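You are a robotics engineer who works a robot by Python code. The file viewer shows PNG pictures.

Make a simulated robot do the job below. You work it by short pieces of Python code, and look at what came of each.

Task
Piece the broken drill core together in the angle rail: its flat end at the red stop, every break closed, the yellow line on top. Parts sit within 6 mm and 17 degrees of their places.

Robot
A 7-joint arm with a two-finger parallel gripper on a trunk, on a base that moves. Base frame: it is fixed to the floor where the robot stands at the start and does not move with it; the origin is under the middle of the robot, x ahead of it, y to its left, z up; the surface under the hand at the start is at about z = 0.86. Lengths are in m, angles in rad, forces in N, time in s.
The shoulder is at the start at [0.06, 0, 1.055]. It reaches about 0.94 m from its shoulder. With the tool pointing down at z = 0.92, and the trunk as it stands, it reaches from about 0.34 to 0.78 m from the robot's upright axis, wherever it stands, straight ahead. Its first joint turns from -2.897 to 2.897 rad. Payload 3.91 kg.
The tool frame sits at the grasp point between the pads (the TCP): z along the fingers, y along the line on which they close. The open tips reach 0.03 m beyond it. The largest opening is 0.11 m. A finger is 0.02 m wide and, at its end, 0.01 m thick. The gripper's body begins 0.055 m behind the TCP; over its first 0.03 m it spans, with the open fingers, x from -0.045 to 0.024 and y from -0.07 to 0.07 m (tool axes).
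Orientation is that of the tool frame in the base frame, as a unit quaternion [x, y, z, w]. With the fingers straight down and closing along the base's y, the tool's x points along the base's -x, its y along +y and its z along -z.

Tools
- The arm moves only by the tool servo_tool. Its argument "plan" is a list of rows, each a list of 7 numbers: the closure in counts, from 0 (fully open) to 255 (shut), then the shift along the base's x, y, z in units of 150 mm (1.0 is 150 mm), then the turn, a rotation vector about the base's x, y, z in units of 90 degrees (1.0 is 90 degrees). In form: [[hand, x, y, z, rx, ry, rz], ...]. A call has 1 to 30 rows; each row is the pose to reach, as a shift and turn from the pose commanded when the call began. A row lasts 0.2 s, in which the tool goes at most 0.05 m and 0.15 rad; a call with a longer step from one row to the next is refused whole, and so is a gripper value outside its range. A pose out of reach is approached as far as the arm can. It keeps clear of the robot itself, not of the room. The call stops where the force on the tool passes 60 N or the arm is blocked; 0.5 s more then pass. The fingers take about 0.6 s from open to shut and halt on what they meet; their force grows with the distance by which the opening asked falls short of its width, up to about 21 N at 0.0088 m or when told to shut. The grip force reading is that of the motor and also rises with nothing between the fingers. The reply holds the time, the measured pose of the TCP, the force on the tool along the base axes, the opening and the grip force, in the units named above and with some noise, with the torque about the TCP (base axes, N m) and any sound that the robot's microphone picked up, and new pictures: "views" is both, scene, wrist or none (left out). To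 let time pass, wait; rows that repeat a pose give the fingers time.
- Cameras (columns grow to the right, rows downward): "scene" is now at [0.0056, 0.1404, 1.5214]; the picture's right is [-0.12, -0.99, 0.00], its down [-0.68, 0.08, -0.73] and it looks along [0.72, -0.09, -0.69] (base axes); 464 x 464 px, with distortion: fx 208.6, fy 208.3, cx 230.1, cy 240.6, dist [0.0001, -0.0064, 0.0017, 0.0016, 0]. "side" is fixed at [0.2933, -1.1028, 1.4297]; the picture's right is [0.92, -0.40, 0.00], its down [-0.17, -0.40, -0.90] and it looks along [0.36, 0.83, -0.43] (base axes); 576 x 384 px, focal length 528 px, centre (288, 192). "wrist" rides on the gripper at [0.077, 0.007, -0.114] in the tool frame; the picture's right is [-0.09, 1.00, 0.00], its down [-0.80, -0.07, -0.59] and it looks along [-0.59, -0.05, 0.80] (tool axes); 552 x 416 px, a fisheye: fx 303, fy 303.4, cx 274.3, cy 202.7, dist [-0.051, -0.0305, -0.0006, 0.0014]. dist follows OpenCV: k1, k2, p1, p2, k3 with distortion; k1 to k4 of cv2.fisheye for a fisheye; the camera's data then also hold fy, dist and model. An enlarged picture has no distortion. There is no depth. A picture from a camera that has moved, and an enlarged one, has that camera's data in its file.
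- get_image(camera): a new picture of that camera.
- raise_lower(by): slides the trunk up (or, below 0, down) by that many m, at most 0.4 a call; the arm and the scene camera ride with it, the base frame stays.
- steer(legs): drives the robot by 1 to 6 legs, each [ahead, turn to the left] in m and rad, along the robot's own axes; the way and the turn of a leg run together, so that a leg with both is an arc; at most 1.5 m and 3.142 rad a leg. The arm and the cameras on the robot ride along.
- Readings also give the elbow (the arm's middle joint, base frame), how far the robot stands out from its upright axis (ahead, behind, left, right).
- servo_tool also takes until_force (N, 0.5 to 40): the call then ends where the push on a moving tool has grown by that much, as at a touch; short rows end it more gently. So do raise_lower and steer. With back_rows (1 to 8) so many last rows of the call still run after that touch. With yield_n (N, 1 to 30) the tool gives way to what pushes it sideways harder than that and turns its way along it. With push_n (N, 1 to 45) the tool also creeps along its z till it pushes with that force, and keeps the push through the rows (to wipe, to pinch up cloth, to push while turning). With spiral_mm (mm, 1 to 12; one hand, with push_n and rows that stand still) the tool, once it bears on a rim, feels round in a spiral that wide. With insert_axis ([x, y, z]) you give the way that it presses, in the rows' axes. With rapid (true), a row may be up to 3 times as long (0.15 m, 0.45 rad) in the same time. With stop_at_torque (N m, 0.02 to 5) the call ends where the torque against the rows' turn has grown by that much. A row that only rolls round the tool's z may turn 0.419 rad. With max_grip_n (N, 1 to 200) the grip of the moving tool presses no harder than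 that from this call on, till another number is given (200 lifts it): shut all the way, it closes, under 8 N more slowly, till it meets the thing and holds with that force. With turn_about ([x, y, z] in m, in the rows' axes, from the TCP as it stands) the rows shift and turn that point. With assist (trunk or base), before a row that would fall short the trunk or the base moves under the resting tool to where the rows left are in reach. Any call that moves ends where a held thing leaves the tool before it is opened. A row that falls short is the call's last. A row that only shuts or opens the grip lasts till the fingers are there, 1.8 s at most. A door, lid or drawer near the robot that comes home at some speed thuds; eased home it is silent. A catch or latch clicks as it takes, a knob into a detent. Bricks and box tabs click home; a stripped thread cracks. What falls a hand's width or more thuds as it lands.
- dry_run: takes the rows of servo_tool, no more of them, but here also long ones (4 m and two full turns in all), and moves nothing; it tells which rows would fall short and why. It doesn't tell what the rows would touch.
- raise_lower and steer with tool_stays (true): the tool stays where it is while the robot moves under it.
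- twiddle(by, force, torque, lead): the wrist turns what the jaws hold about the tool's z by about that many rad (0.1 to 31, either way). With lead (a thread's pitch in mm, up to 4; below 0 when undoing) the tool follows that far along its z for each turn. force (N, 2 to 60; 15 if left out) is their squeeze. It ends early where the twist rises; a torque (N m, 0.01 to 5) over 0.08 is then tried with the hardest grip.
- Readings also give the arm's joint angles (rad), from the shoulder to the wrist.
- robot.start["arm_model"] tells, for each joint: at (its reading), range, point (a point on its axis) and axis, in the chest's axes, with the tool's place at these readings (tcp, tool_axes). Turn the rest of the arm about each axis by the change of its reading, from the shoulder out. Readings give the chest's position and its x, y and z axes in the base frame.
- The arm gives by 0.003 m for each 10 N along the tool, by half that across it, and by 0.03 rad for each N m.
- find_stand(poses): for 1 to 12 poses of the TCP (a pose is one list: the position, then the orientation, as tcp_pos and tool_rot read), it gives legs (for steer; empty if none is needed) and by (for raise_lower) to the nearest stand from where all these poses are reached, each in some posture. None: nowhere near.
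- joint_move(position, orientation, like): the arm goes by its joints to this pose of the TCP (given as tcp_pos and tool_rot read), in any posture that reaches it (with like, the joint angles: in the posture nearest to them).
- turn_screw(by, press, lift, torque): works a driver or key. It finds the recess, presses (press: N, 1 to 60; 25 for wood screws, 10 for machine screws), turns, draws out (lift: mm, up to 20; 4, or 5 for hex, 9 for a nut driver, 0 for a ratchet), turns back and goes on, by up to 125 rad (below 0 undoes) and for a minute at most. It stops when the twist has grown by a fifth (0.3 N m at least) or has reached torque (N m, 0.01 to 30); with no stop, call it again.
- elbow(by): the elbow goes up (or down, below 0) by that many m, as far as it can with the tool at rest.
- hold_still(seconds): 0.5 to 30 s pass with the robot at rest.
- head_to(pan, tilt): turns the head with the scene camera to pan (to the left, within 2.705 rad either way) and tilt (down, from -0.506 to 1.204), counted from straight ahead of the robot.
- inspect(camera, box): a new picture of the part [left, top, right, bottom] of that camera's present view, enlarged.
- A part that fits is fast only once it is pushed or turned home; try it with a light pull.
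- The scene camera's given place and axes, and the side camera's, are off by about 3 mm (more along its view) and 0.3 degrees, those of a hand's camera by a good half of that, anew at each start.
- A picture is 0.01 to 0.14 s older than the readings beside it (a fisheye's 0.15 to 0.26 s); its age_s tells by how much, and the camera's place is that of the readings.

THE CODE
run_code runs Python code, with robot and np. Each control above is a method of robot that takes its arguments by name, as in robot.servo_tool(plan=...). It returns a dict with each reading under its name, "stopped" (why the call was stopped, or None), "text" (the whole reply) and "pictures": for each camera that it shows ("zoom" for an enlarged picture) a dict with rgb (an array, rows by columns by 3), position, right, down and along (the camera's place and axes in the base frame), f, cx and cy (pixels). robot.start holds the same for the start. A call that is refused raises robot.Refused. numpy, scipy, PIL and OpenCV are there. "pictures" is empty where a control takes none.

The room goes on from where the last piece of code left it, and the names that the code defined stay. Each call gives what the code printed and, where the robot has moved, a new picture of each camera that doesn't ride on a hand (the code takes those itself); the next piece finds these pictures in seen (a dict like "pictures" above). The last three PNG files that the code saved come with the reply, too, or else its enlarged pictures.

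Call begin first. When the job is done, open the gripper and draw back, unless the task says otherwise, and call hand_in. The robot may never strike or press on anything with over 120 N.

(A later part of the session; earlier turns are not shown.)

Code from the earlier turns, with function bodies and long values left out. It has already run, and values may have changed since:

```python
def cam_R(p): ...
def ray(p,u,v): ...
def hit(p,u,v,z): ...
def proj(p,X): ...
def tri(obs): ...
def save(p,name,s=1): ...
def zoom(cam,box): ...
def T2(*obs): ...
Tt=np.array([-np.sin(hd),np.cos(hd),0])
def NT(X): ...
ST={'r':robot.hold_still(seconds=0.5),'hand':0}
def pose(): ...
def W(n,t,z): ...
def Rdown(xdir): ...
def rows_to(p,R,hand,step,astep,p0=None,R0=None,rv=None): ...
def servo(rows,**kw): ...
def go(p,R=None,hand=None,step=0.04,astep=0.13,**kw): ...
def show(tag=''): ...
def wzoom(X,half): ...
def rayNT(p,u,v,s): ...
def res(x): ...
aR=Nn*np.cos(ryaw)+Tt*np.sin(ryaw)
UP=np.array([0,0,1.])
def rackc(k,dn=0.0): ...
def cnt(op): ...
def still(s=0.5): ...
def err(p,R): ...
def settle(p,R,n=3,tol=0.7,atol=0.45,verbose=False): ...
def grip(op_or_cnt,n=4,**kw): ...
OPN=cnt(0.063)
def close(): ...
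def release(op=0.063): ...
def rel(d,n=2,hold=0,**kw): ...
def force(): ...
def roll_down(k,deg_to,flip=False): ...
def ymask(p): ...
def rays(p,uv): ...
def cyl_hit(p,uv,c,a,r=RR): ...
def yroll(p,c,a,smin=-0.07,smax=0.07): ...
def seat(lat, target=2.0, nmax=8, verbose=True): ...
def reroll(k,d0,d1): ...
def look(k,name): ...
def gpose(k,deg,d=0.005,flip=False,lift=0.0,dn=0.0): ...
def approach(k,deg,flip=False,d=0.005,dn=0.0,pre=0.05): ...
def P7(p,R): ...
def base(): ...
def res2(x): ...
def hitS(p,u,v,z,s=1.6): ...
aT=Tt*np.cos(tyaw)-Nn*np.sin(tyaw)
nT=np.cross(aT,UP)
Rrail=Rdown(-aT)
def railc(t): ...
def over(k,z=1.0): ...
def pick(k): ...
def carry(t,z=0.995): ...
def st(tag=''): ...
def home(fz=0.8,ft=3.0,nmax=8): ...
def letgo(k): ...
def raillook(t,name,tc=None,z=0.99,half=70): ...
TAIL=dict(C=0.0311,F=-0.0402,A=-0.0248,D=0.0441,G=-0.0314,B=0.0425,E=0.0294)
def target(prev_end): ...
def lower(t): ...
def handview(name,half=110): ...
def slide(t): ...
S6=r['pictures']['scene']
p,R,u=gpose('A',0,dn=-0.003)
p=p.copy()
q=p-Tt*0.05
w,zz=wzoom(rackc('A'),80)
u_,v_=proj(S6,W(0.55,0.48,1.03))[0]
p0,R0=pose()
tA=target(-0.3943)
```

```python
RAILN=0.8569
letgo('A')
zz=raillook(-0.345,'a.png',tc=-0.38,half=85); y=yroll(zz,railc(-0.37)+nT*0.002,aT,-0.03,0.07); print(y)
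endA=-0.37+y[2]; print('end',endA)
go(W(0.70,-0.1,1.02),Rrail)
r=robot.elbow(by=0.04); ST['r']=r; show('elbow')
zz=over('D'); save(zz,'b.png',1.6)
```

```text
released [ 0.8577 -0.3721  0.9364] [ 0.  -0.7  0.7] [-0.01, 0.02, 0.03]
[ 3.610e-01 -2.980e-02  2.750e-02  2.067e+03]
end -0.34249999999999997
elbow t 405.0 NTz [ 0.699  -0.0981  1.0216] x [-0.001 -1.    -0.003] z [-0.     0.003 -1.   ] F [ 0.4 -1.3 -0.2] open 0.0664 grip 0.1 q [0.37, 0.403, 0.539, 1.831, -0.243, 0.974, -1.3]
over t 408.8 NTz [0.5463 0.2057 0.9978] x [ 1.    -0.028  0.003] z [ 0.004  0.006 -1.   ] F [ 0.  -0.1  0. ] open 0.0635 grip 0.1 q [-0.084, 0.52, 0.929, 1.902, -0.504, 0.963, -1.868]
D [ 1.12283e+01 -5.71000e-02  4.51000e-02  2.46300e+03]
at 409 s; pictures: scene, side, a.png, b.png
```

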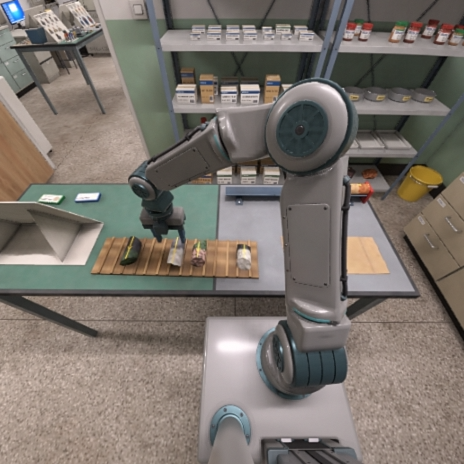

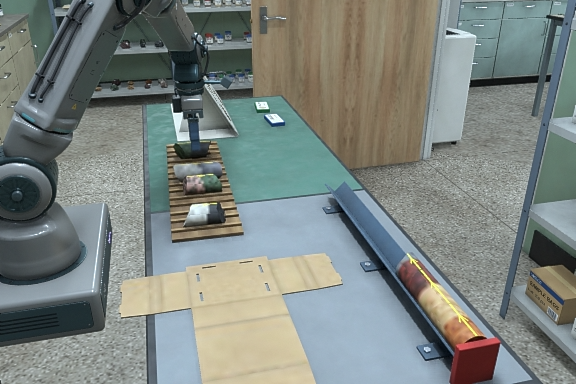

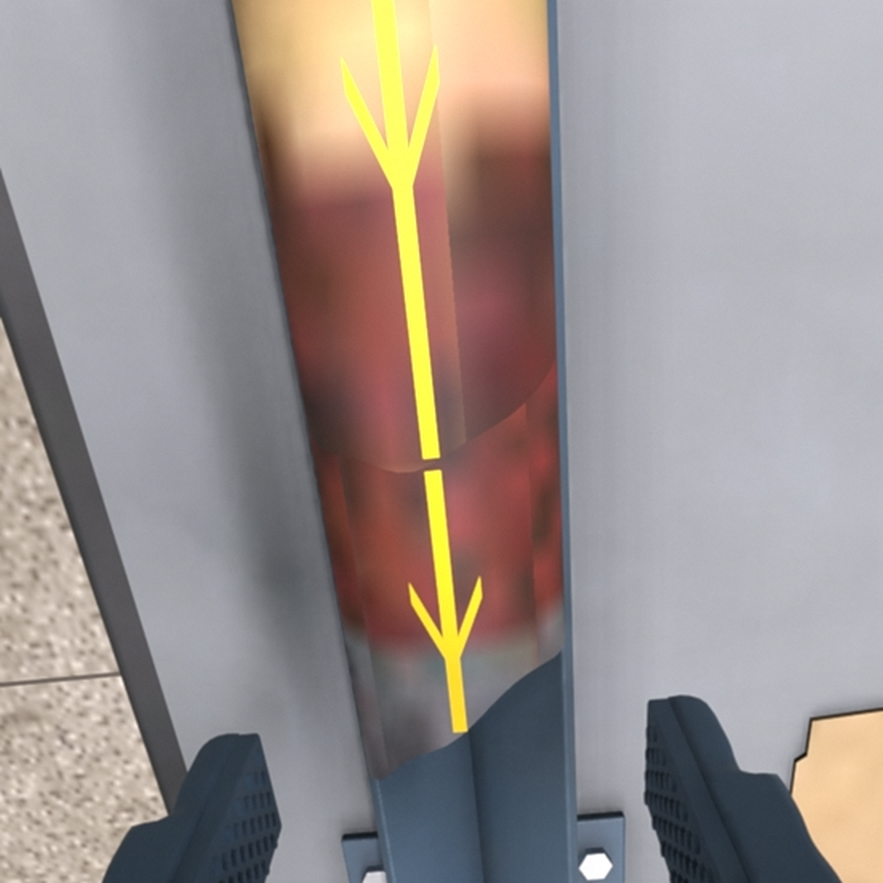

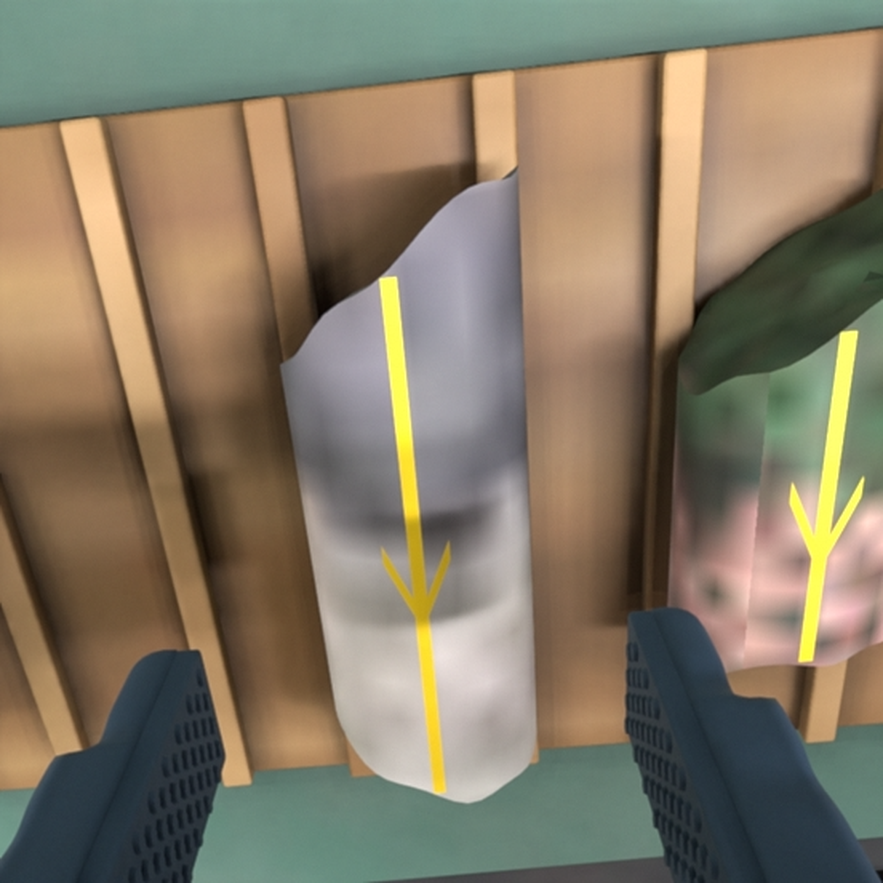

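```python
TAIL['D']=0.0446
pick('D'); tD=target(endA); print('target',tD)
carry(tD+0.025); ok=lower(tD+0.025); handview('a.png',100)
if ok:
    slide(tD); home(); handview('b.png',80)
```

```text
settled [1.  1.2 1.9] [-0.21 -0.24  0.36]
down t 413.4 NTz [0.5491 0.2075 0.9158] x [ 1.    -0.03   0.001] z [ 0.002  0.006 -1.   ] F [ 0.3 -0.2 -0.3] open 0.0635 grip 0.1 q [-0.18, 0.648, 0.805, 1.962, -0.646, 0.803, -1.759]
  err [ 0.5 -0.1 -0.7] [ 0.35 -0.09 -0.1 ]
closed t 415.9 NTz [0.5491 0.2079 0.9156] x [ 1.    -0.03   0.002] z [ 0.002  0.004 -1.   ] F [ 0.4 -0.2  0. ] open 0.0475 grip 20.8 q [-0.182, 0.648, 0.805, 1.96, -0.646, 0.806, -1.759]
{'k': 'D', 'h': np.float64(0.023599999999999954), 's': np.float64(-0.0035479158777958824)}
lift t 417.0 NTz [0.5492 0.2076 0.9292] x [ 1.    -0.03   0.002] z [ 0.002  0.004 -1.   ] F [ 0.2  0.2 -4.4] open 0.0475 grip 20.8 q [-0.166, 0.628, 0.824, 1.953, -0.623, 0.829, -1.777]
torque [0.0, 0.0, 0.01]
up t 418.6 NTz [0.5487 0.2085 0.9945] x [ 0.999 -0.032  0.001] z [ 0.    -0.006 -1.   ] F [-0.3  0.8 -4. ] open 0.0475 grip 21.1 q [-0.101, 0.532, 0.916, 1.888, -0.513, 0.976, -1.861]
target -0.2923520841222041
carried t 423.6 NTz [ 0.8578 -0.2685  0.9976] x [ 0.002 -1.    -0.   ] z [ 0.006  0.    -1.   ] F [-0.   0.3 -4.5] open 0.0475 grip 20.9 q [0.428, 0.859, 0.417, 1.087, -0.328, 1.25, -1.613]
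  settled [-1.   0.   0.3] [-0.06 -0.25 -0.13]
low t 429.3 NTz [ 0.8572 -0.2682  0.9375] x [-0.007 -1.     0.001] z [ 0.004 -0.001 -1.   ] F [ 0.8 -0.5 -4.8] open 0.0475 grip 21.0 q [0.424, 0.913, 0.396, 1.154, -0.342, 1.133, -1.588]
seat z 0.9360999999999999 N 0.858
near [ 0.8573 -0.2863  0.9393] [-0.2 -0.  -3.5] [0.02, -0.02, 0.0]
STOPPED: stopped in row 10: the force on the tool changed by as much as was asked; the commanded pose now lies on the row's line, as far along as the tool got
touch [ 0.8585 -0.2915  0.9397] [-1.7  1.7 -4.4] [0.01, 0.0, -0.02]
   home [ 0.8585 -0.2915  0.9397] [-0.4  0.8 -3.5] [0.0, -0.03, -0.02]
   home [ 0.8585 -0.2915  0.9397] [-1.1  2.5 -3.1] [-0.03, 0.0, 0.01]
   home [ 0.8578 -0.2919  0.9383] [-1.1  2.3 -2.5] [-0.02, 0.0, 0.06]
   home [ 0.8578 -0.2919  0.9383] [-1.6  3.  -2.4] [-0.01, 0.01, 0.03]
   home [ 0.8579 -0.2918  0.9382] [-1.1  3.3 -1.3] [-0.01, 0.04, 0.04]
   home [ 0.8579 -0.2917  0.9381] [-0.7  4.   0.9] [-0.05, 0.09, 0.03]
at 442 s; pictures: scene, side, a.png, b.png
```

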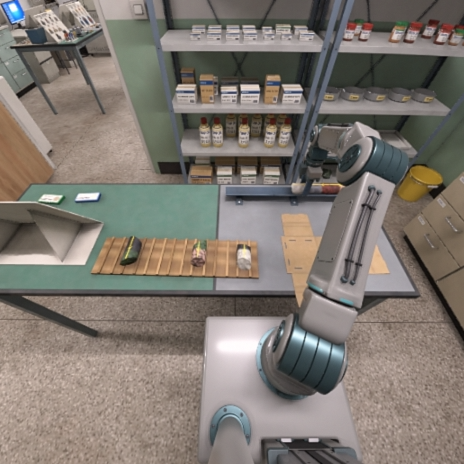

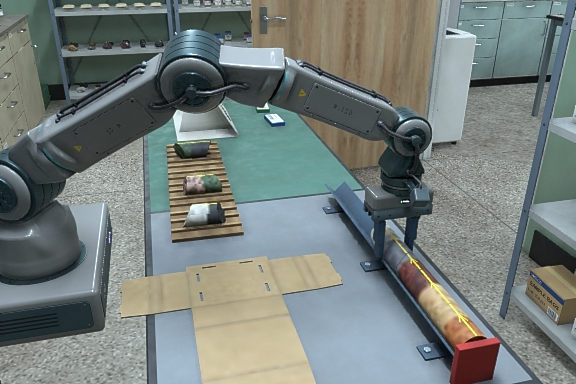

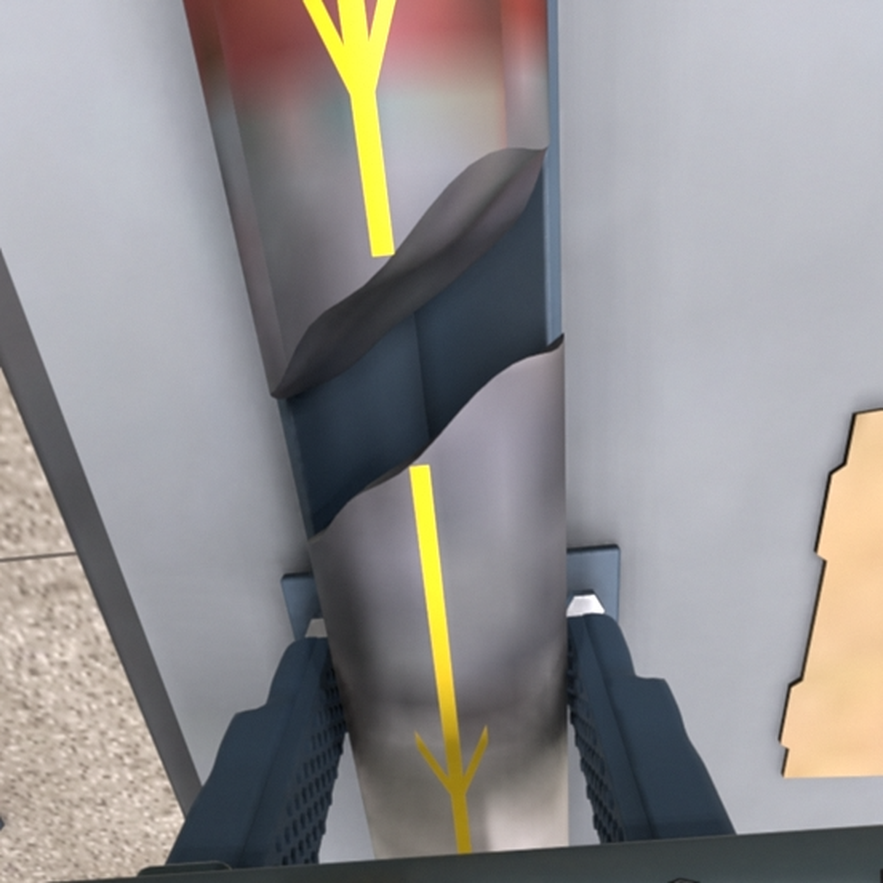

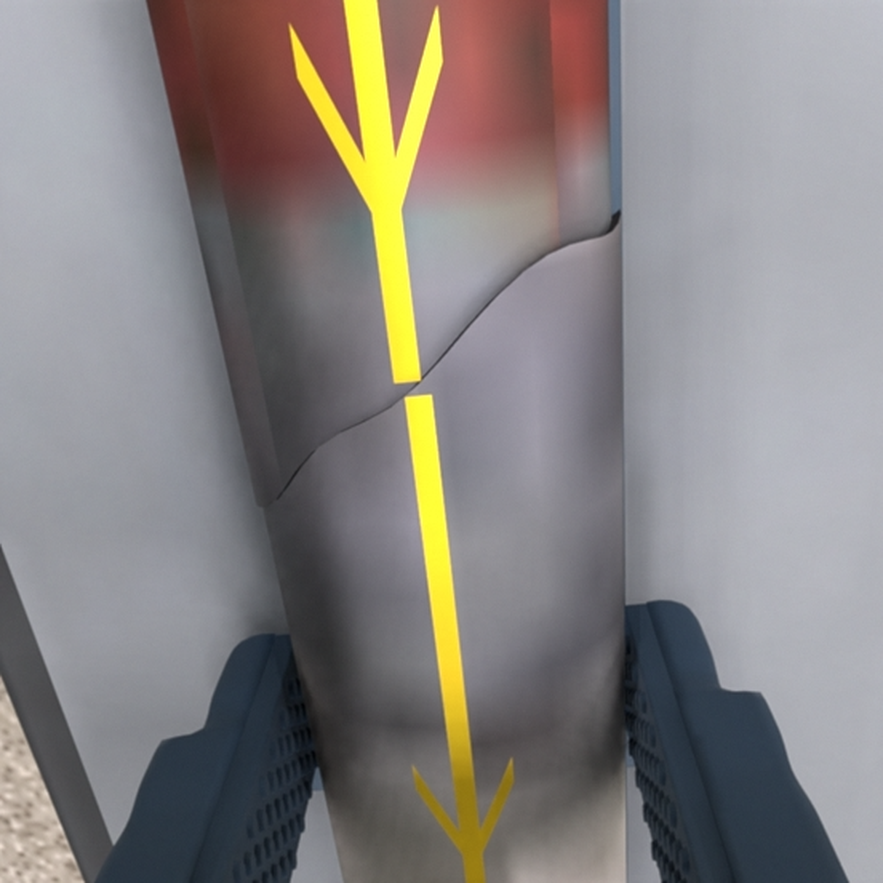

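```python
rel(aT*0.002+nT*0.0008,2,1); st('back')
home(fz=1.0,ft=0.0,nmax=6); handview('a.png',80)
```

```text
back [ 0.8579 -0.2917  0.9381] [0.4 0.6 2.6] [-0.09, 0.05, 0.03]
   home [ 0.8579 -0.2917  0.9381] [1.  1.8 2.8] [-0.04, 0.05, 0.02]
   home [ 0.8572 -0.2913  0.9377] [ 2.4 -1.8  2.8] [-0.11, 0.04, -0.02]
   home [ 0.8575 -0.2911  0.9374] [ 0.8  0.7 -0.2] [-0.03, 0.02, 0.0]
at 446 s; pictures: scene, side, a.png
```

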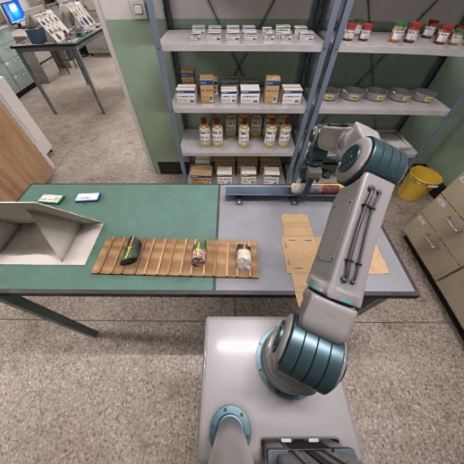

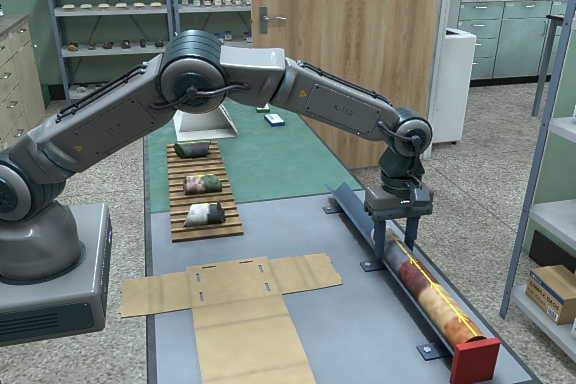

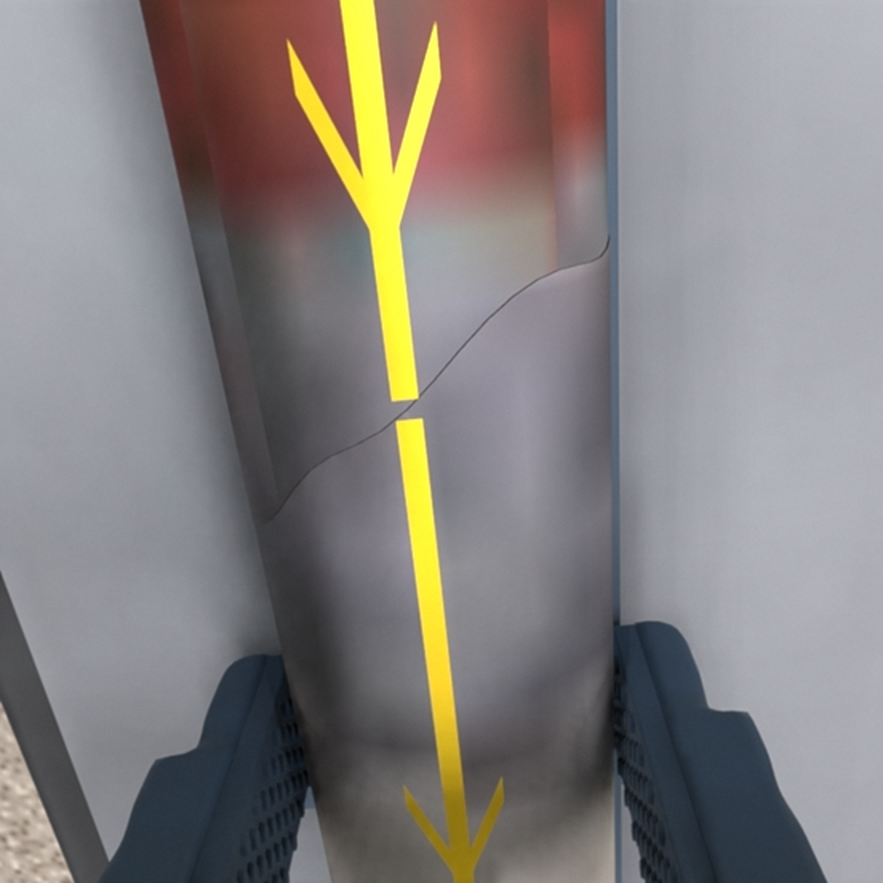

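```python
home(fz=1.5,ft=3.0,nmax=4)
letgo('D')
zz=raillook(-0.26,'a.png',tc=-0.29,half=90); y=yroll(zz,railc(-0.28)+nT*0.002,aT,-0.03,0.08); print(y)
endD=-0.28+y[2]; print('end',endD)
zz=over('G'); save(zz,'b.png',1.6)
```

```text
home [ 0.8575 -0.2911  0.9374] [1.7 0.2 0.1] [-0.04, 0.02, 0.03]
   home [ 0.8576 -0.2911  0.9373] [-2.9  2.9  1.2] [-0.04, 0.04, 0.03]
   home [ 0.8576 -0.2911  0.9373] [ 0.1  0.5 -0.2] [0.01, 0.04, 0.04]
   home [ 0.8576 -0.2911  0.9373] [0.2 1.5 3.2] [-0.02, 0.05, 0.04]
released [ 0.8571 -0.2914  0.9373] [0.3 0.  0.1] [0.01, 0.0, -0.01]
[-4.6736e+00 -2.9800e-02  4.2300e-02  1.7880e+03]
end -0.23770000000000002
over t 460.2 NTz [ 0.5444 -0.0234  1.0011] x [-1.     0.03  -0.007] z [ 0.006 -0.006 -1.   ] F [-0.3 -0.2  0.2] open 0.0635 grip 0.0 q [-0.045, 0.072, 0.283, 2.302, -0.037, 0.766, 0.38]
G [-3.3364e+00 -3.1700e-02  2.0500e-02  7.9800e+02]
at 460 s; pictures: scene, side, a.png, b.png
```

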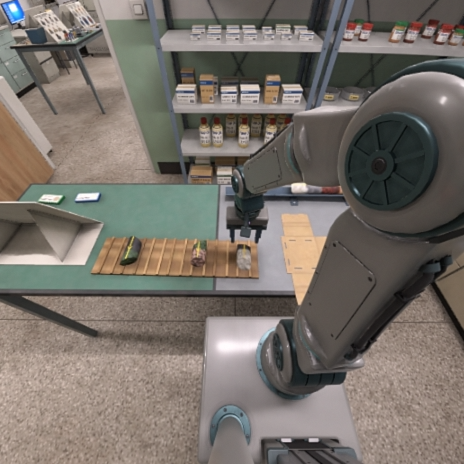

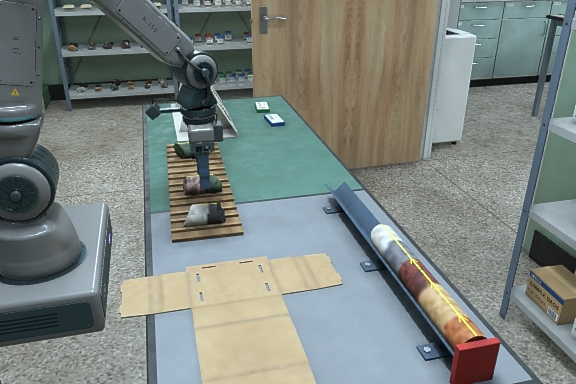

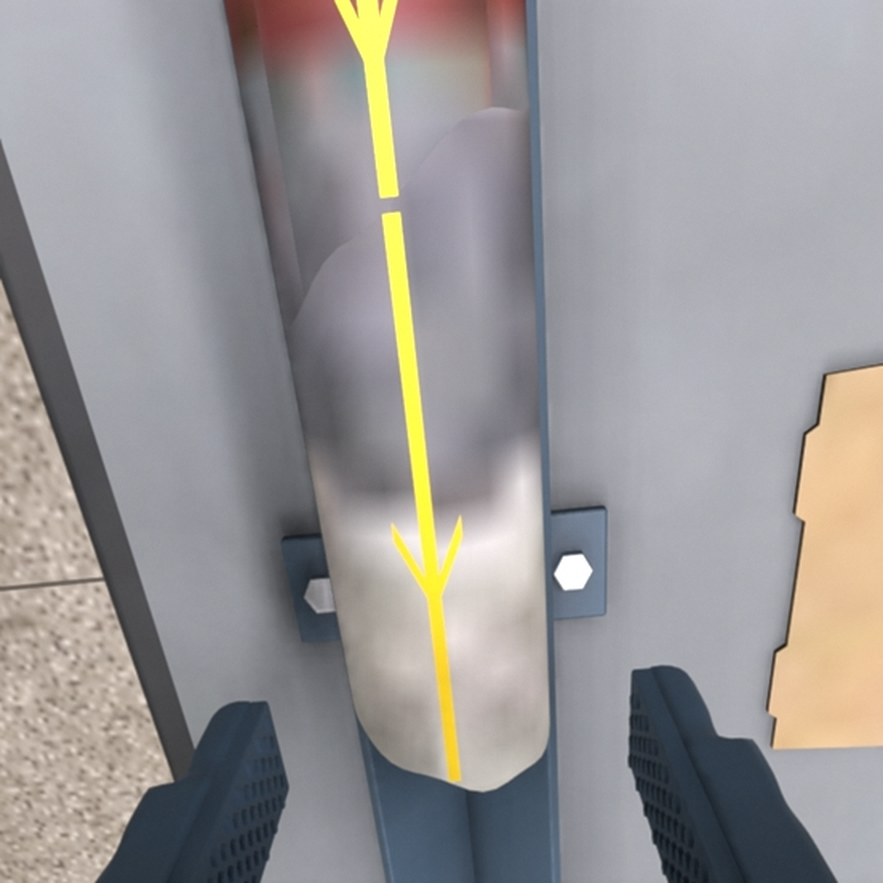

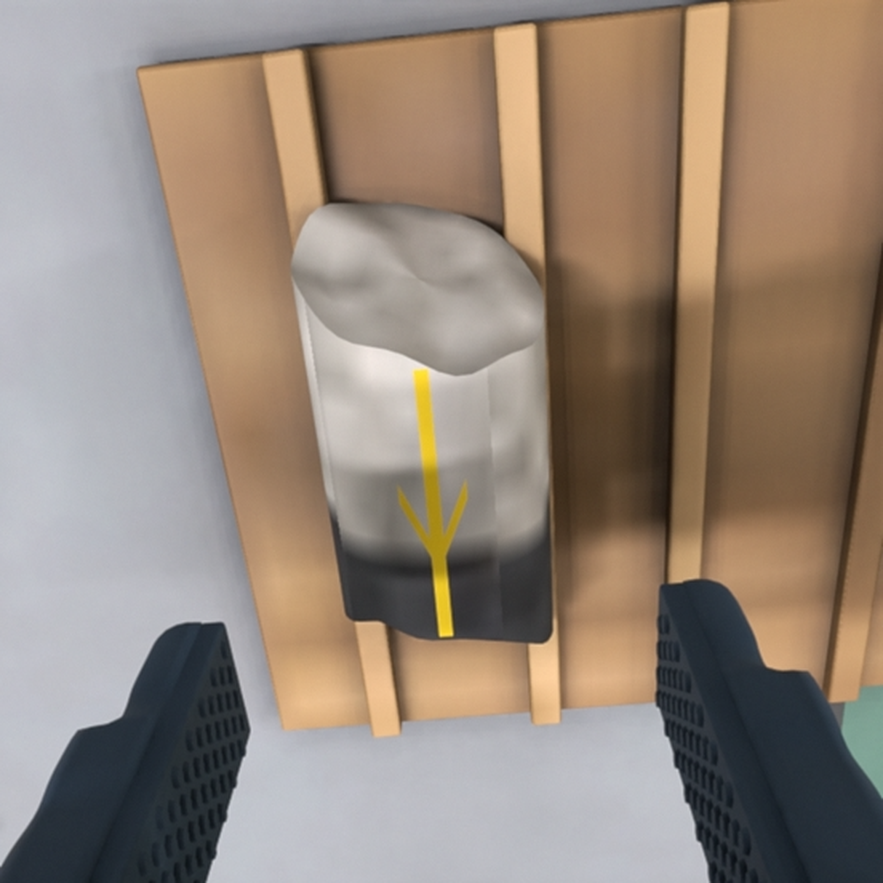

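```python
RAILZ=0.9129; RAILN=0.8567
pick('G'); tG=target(endD); print('target',tG)
carry(tG+0.045); ok=lower(tG+0.045); handview('a.png',100)
if ok:
    slide(tG); home(); handview('b.png',80)
```

```text
settled [-2.2 -1.3 -0.2] [-0.23 -0.01 -0.1 ]
down t 464.8 NTz [ 0.5396 -0.0276  0.9163] x [-1.    0.03 -0.  ] z [ 0.    -0.004 -1.   ] F [ 0.  -0.1  1. ] open 0.0635 grip 0.0 q [-0.087, 0.265, 0.246, 2.391, -0.141, 0.497, 0.476]
  err [-2.5 -1.9 -0.2] [-0.23 -0.01 -0.1 ]
closed t 467.1 NTz [ 0.5397 -0.0272  0.9162] x [-1.    0.03 -0.  ] z [ 0.    -0.004 -1.   ] F [0.1 0.4 0.9] open 0.0475 grip 21.0 q [-0.089, 0.265, 0.246, 2.391, -0.141, 0.497, 0.478]
{'k': 'G', 'h': np.float64(0.0242), 's': np.float64(-0.006305532430083158)}
lift t 468.1 NTz [ 0.5421 -0.0269  0.929 ] x [-1.    0.03 -0.  ] z [ 0.    -0.004 -1.   ] F [-0.5 -0.3 -2.5] open 0.0475 grip 21.1 q [-0.077, 0.232, 0.255, 2.382, -0.12, 0.536, 0.456]
torque [-0.01, -0.02, 0.01]
up t 469.7 NTz [ 0.5412 -0.0266  0.9928] x [-1.     0.028  0.   ] z [-0.     0.004 -1.   ] F [-0.3  0.7 -3.2] open 0.0475 grip 20.3 q [-0.04, 0.079, 0.278, 2.32, -0.024, 0.744, 0.361]
target -0.21060553243008318
carried t 474.7 NTz [ 0.8585 -0.1647  0.9962] x [-0.001 -1.    -0.002] z [ 0.001  0.002 -1.   ] F [ 0.1  0.  -3. ] open 0.0475 grip 21.2 q [0.293, 0.824, 0.442, 1.164, -0.339, 1.22, -1.431]
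  settled [-0.9 -0.2 -0.1] [ 0.09 -0.07  0.03]
low t 479.5 NTz [ 0.8578 -0.1666  0.9415] x [-0.004 -1.     0.003] z [-0.003 -0.003 -1.   ] F [ 0.2  0.3 -3.7] open 0.0475 grip 20.5 q [0.286, 0.88, 0.419, 1.222, -0.36, 1.115, -1.412]
seat z 0.9371 N 0.8582
near [ 0.8587 -0.2037  0.9382] [ 0.1  0.1 -3.1] [-0.01, 0.0, 0.01]
STOPPED: stopped in row 7: the force on the tool changed by as much as was asked; the commanded pose now lies on the row's line, as far along as the tool got
touch [ 0.8574 -0.2078  0.9378] [ 2.4  1.9 -4.3] [0.11, -0.11, 0.17]
   home [ 0.8574 -0.2078  0.9378] [ 2.5  1.7 -5.1] [0.11, -0.07, 0.11]
   home [ 0.8574 -0.2077  0.9377] [ 1.6  2.3 -2.8] [0.1, -0.08, 0.14]
   home [ 0.8576 -0.2078  0.9376] [0.1 2.4 0. ] [0.08, -0.02, 0.11]
at 490 s; pictures: scene, side, a.png, b.png
```

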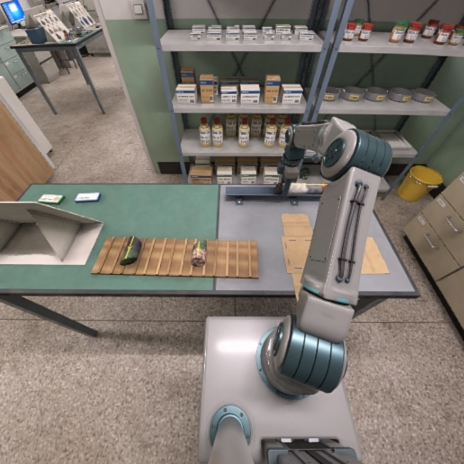

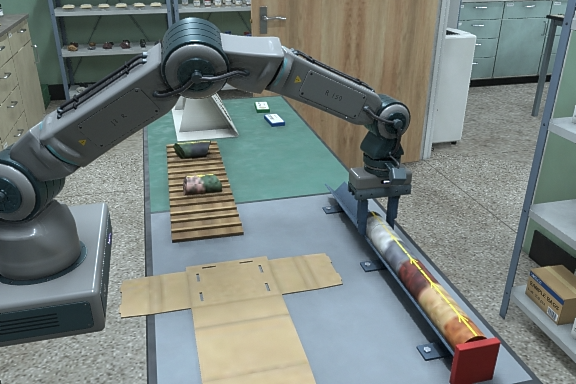

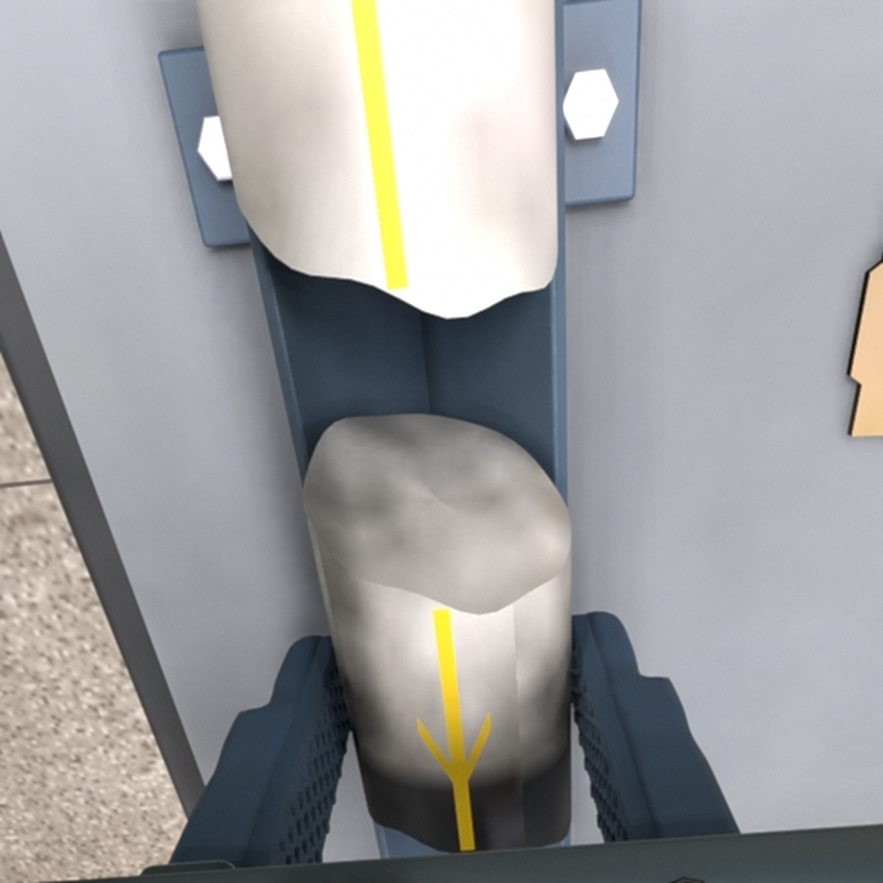

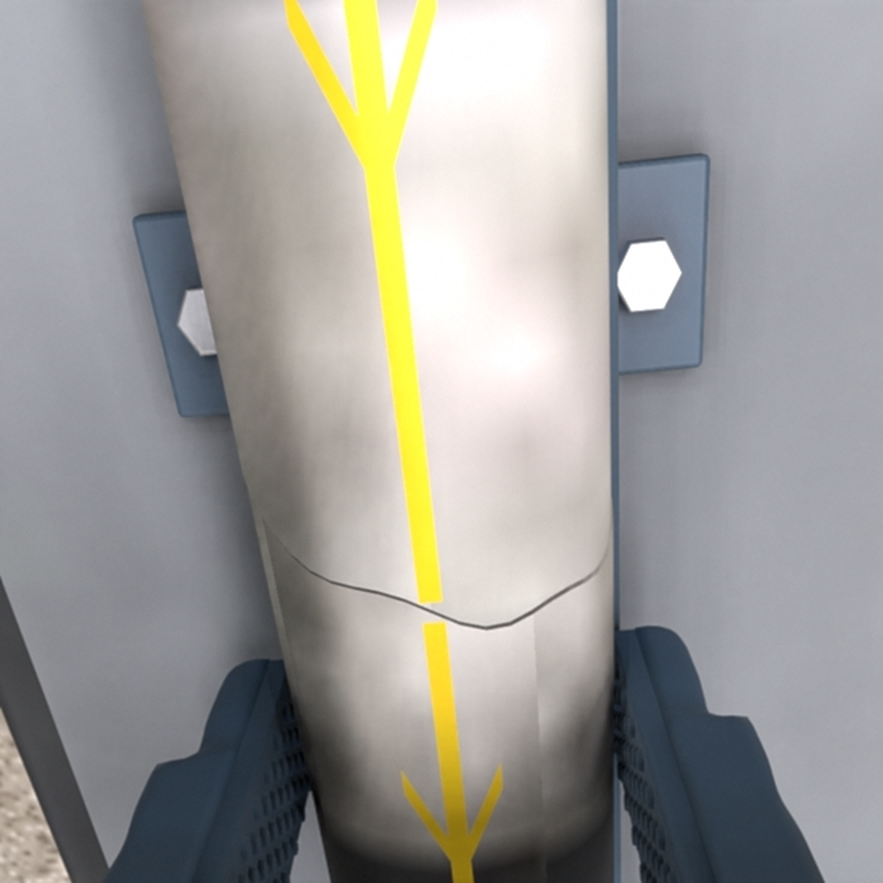

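```python
home(fz=0.0,ft=6.5,nmax=6); handview('a.png',80)
```

```text
home [ 0.8576 -0.2078  0.9376] [ 0.3  2.4 -0.7] [0.1, -0.02, 0.15]
   home [ 0.8577 -0.2081  0.9375] [-0.   3.8  1.1] [0.12, 0.01, 0.15]
   home [ 0.8577 -0.2081  0.9374] [-0.2  4.2  1.5] [0.15, -0.01, 0.2]
   home [ 0.8578 -0.2082  0.9375] [-0.6  2.9 -0.7] [0.19, -0.03, 0.15]
   home [ 0.8577 -0.2082  0.9374] [2.2 4.8 0.1] [0.18, -0.05, 0.13]
   home [ 0.8578 -0.2083  0.9374] [-0.6  5.7  0.9] [0.14, 0.0, 0.14]
at 497 s; pictures: scene, side, a.png
```

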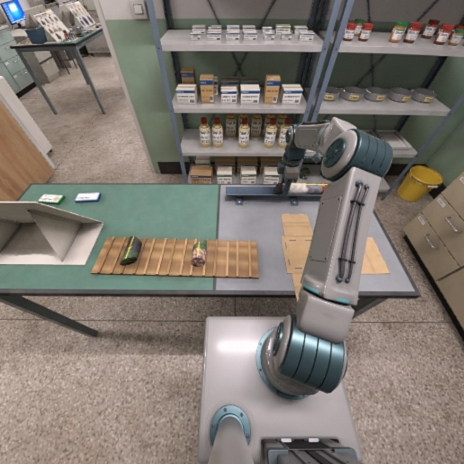

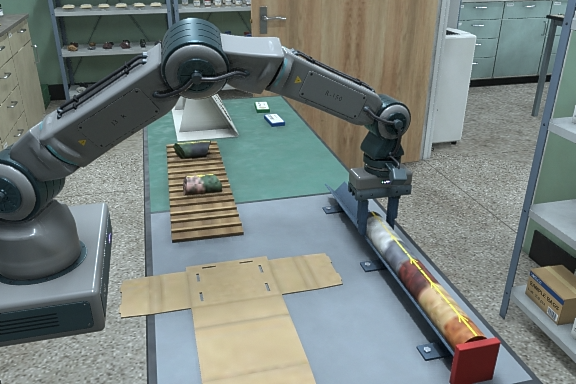

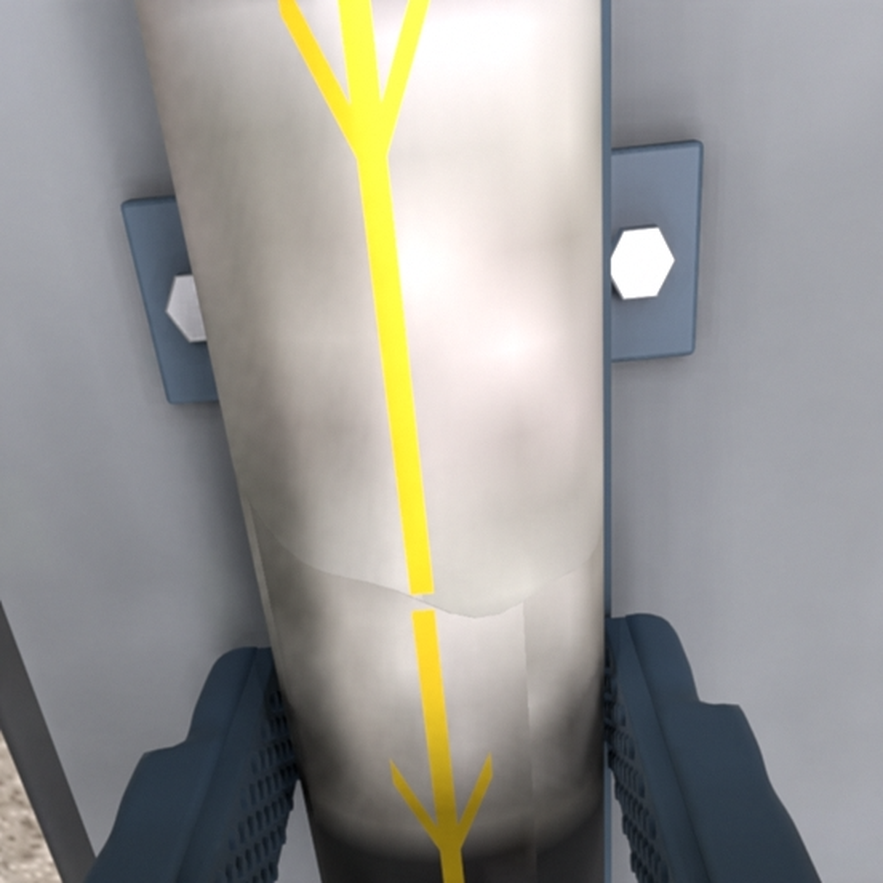

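```python
rel(aT*0.0008,1,1); st()
letgo('G')
zz=raillook(-0.185,'a.png',tc=-0.22,half=85); y=yroll(zz,railc(-0.21)+nT*0.002,aT,-0.02,0.08); print(y)
endG=-0.21+y[2]; print('end',endG)
zz=over('B'); save(zz,'b.png',1.6)
```

```text
[ 0.8578 -0.2083  0.9374] [-1.5  5.7  1.7] [0.2, -0.04, 0.13]
released [ 0.8572 -0.2081  0.9374] [0.  0.4 0. ] [-0.02, 0.0, -0.03]
[-3.6774e+00 -1.9800e-02  2.8100e-02  1.5990e+03]
end -0.1819
over t 508.0 NTz [0.5527 0.3628 0.9983] x [ 1.    -0.03   0.007] z [ 0.006 -0.006 -1.   ] F [-0.9 -0.5 -0.1] open 0.0636 grip 0.1 q [-0.508, 0.791, 0.801, 1.398, -0.59, 1.201, -1.738]
B [ 1.12834e+01 -4.26000e-02  4.48000e-02  2.54600e+03]
at 508 s; pictures: scene, side, a.png, b.png
```

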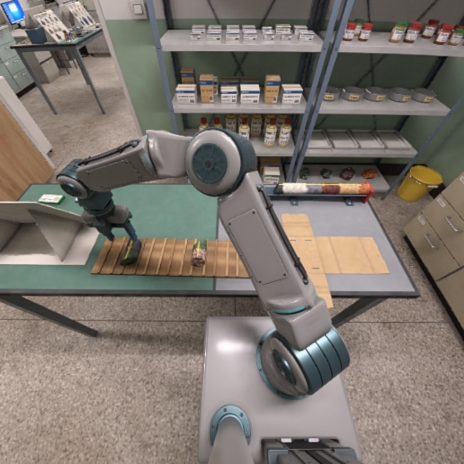

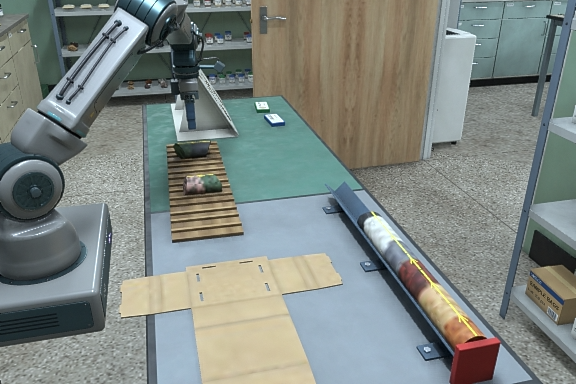

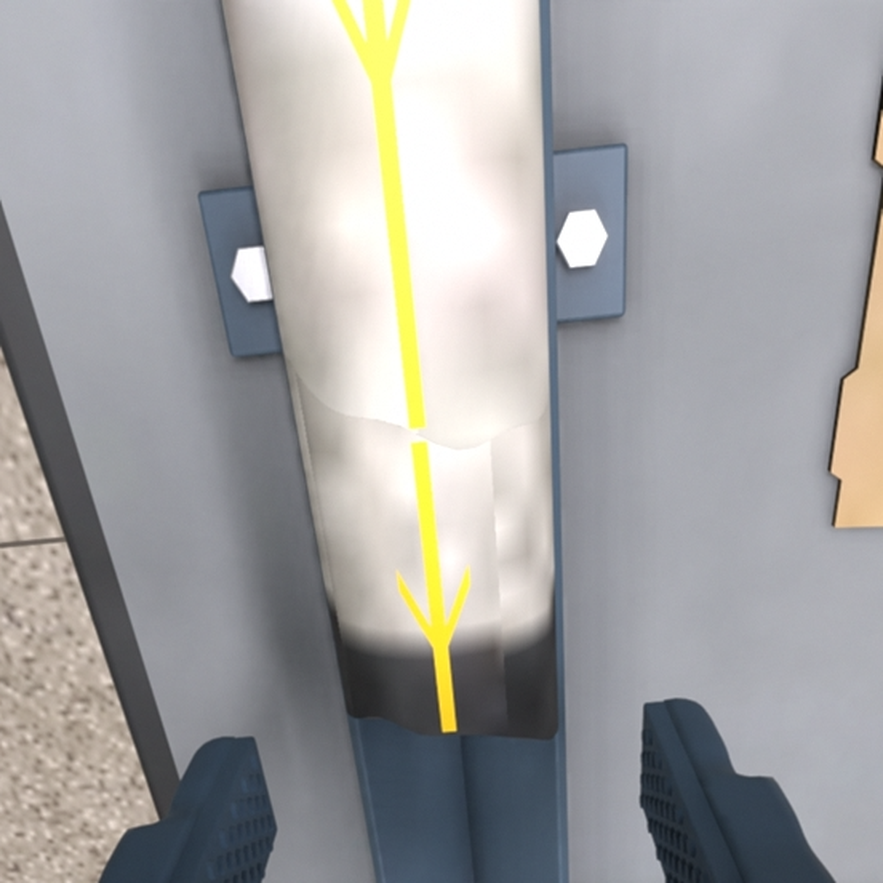

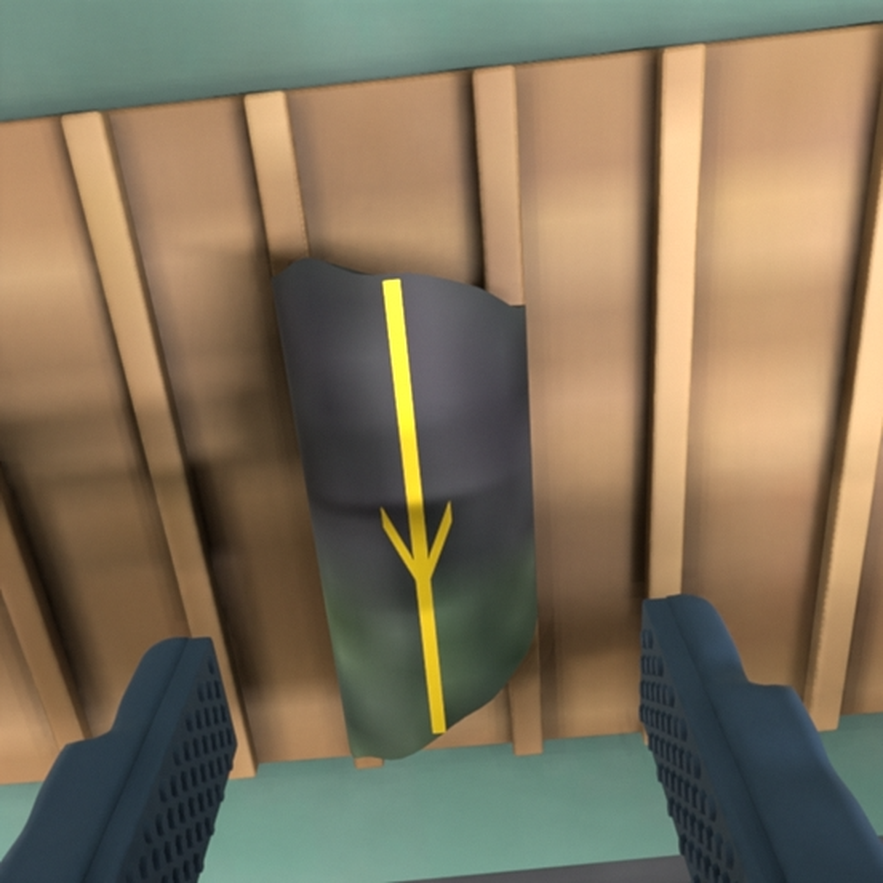

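```python
TAIL['B']=0.0437; RAILN=0.8564
pick('B'); tB=target(endG); print('target',tB)
carry(tB+0.025); ok=lower(tB+0.025); handview('a.png',100)
if ok:
    slide(tB); rel(aT*0.0018,2,1); home(fz=0.5,ft=0.0,nmax=6); handview('b.png',80)
```

```text
settled [-1.2  0.1  0.8] [ 0.11  0.12 -0.21]
down t 512.4 NTz [0.5546 0.3646 0.9161] x [ 0.999 -0.032 -0.002] z [-0.002  0.002 -1.   ] F [0.2 0.  0.3] open 0.0636 grip 0.0 q [-0.52, 0.904, 0.764, 1.452, -0.67, 1.058, -1.686]
  err [ 1.6  0.8 -0.4] [ 0.11  0.12 -0.21]
closed t 515.3 NTz [0.5543 0.3641 0.9157] x [ 1.    -0.024 -0.002] z [-0.002 -0.002 -1.   ] F [-0.4 -0.6 -0.2] open 0.0472 grip 20.7 q [-0.522, 0.904, 0.764, 1.452, -0.672, 1.061, -1.691]
{'k': 'B', 'h': np.float64(0.023699999999999943), 's': np.float64(-0.0027100631844051474)}
lift t 516.4 NTz [0.5533 0.3656 0.9309] x [ 1.    -0.022 -0.004] z [-0.004 -0.002 -1.   ] F [-0.1 -0.3 -4. ] open 0.0472 grip 21.5 q [-0.517, 0.887, 0.775, 1.445, -0.658, 1.084, -1.7]
torque [-0.04, 0.01, 0.02]
up t 518.5 NTz [0.5521 0.3657 0.9928] x [ 0.999 -0.032  0.006] z [ 0.006  0.    -1.   ] F [ 0.7 -0.5 -4.2] open 0.0472 grip 21.1 q [-0.508, 0.808, 0.812, 1.391, -0.606, 1.196, -1.728]
target -0.13348993681559485
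carried t 523.5 NTz [ 0.8602 -0.1104  0.9952] x [-0.001 -1.    -0.003] z [ 0.003  0.003 -1.   ] F [-0.1  0.7 -3.6] open 0.0472 grip 21.1 q [0.197, 0.819, 0.421, 1.171, -0.319, 1.211, -1.354]
  settled [-1.2 -0.  -1.1] [ 0.26 -0.22  0.19]
low t 528.4 NTz [ 0.8576 -0.1084  0.9397] x [-0.008 -1.     0.003] z [-0.003 -0.003 -1.   ] F [-0.7 -0.1 -3.5] open 0.0472 grip 20.9 q [0.188, 0.873, 0.398, 1.232, -0.34, 1.105, -1.33]
seat z 0.9366 N 0.8582
STOPPED: stopped in row 11: the force on the tool changed by as much as was asked; the commanded pose now lies on the row's line, as far along as the tool got
near [ 0.8569 -0.1273  0.9384] [ 0.4 -0.3 -4.3] [-0.04, 0.0, 0.03]
   home [ 0.8579 -0.1249  0.9387] [ 0.1 -0.2 -3.5] [0.04, 0.01, 0.02]
   home [ 0.8576 -0.1247  0.9382] [ 1.3  0.7 -1.6] [-0.09, 0.01, 0.08]
   home [ 0.8586 -0.1257  0.9373] [ 2.  -0.1 -1.2] [-0.12, 0.0, 0.03]
   home [ 0.8586 -0.1257  0.9372] [ 2.  -0.6  0.1] [-0.1, 0.0, 0.06]
   home [ 0.8586 -0.1257  0.9372] [ 2.6  0.9 -1.2] [-0.04, -0.02, 0.04]
   home [ 0.8589 -0.1256  0.937 ] [ 1.7 -2.8  2.1] [-0.06, -0.02, 0.12]
at 540 s; pictures: scene, side, a.png, b.png
```

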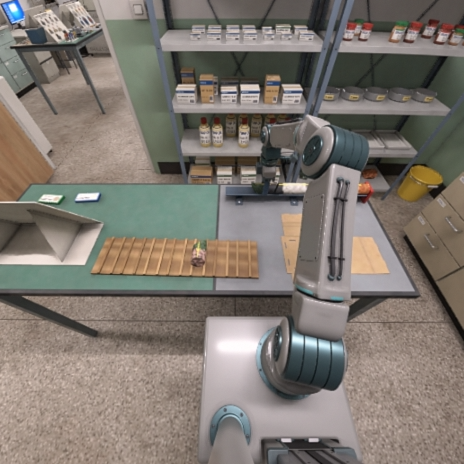

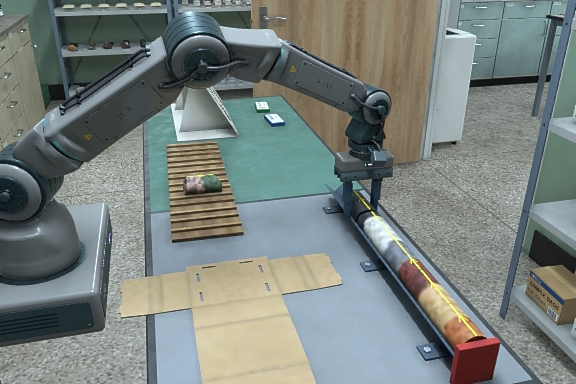

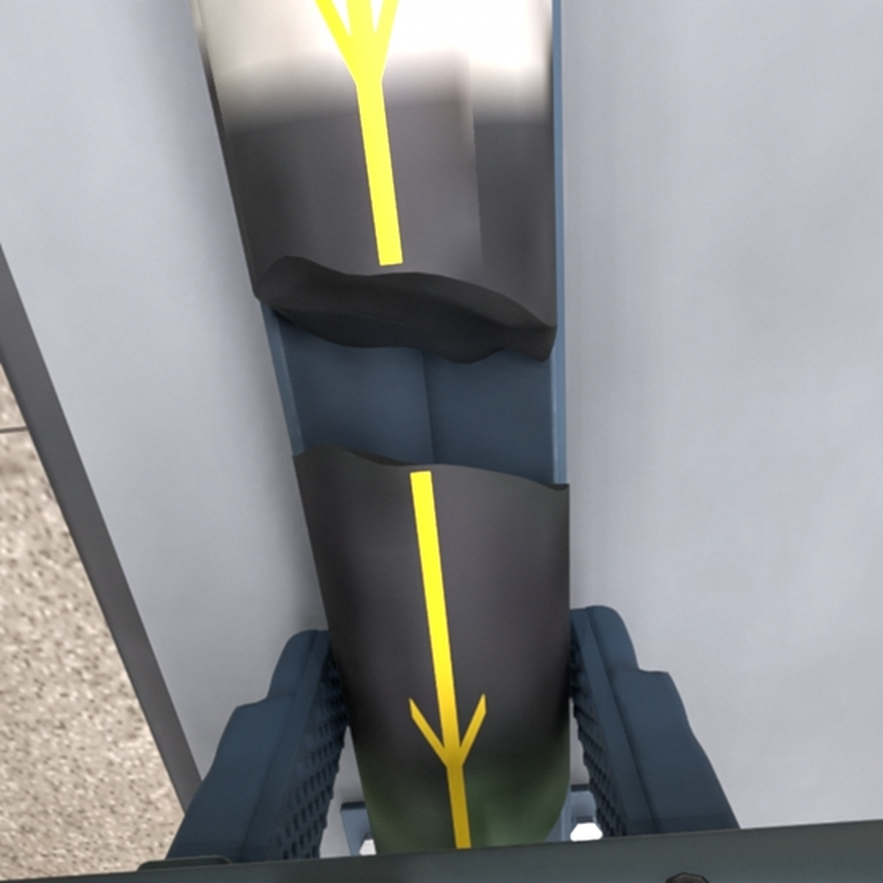

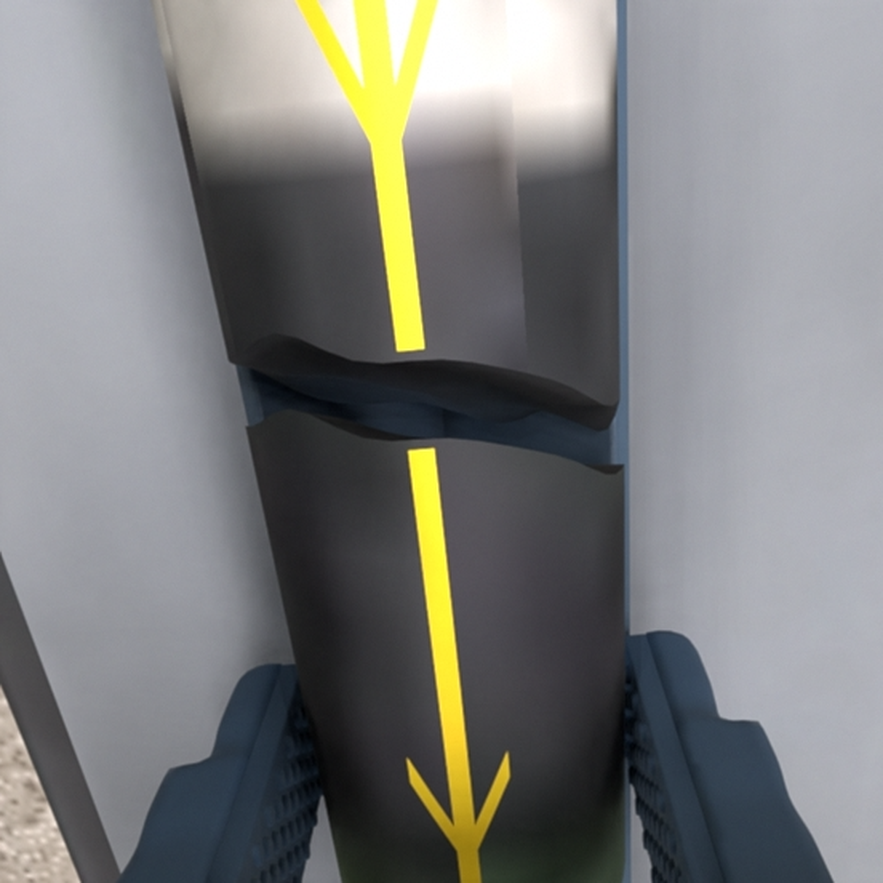

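```python
rel(UP*0.0035-aT*0.0008,2,1); st('float')
p0,_=pose(); d=-0.1318-NT(p0)[1]
r=rel(aT*d,6,1,until_force=5); st('near')
home(fz=0.0,ft=1.0,nmax=6); handview('a.png',80)
```

```text
float [ 0.8595 -0.1254  0.9402] [ 0.2  0.3 -2.5] [0.01, -0.01, 0.02]
near [ 0.8587 -0.1317  0.9421] [-0.2  0.4 -3.4] [0.01, 0.01, -0.02]
   home [ 0.8587 -0.1317  0.942 ] [ 0.5  0.7 -3.6] [0.0, -0.04, 0.02]
   home [ 0.8599 -0.1318  0.9386] [-0.2  0.8 -3.7] [-0.04, -0.03, -0.03]
   home [ 0.8597 -0.132   0.9375] [-0.9 -0.3 -4.3] [0.04, -0.02, 0.02]
   home [ 0.8596 -0.1325  0.9371] [-0.6  0.3 -0.9] [0.15, -0.02, 0.06]
at 549 s; pictures: scene, side, a.png
```

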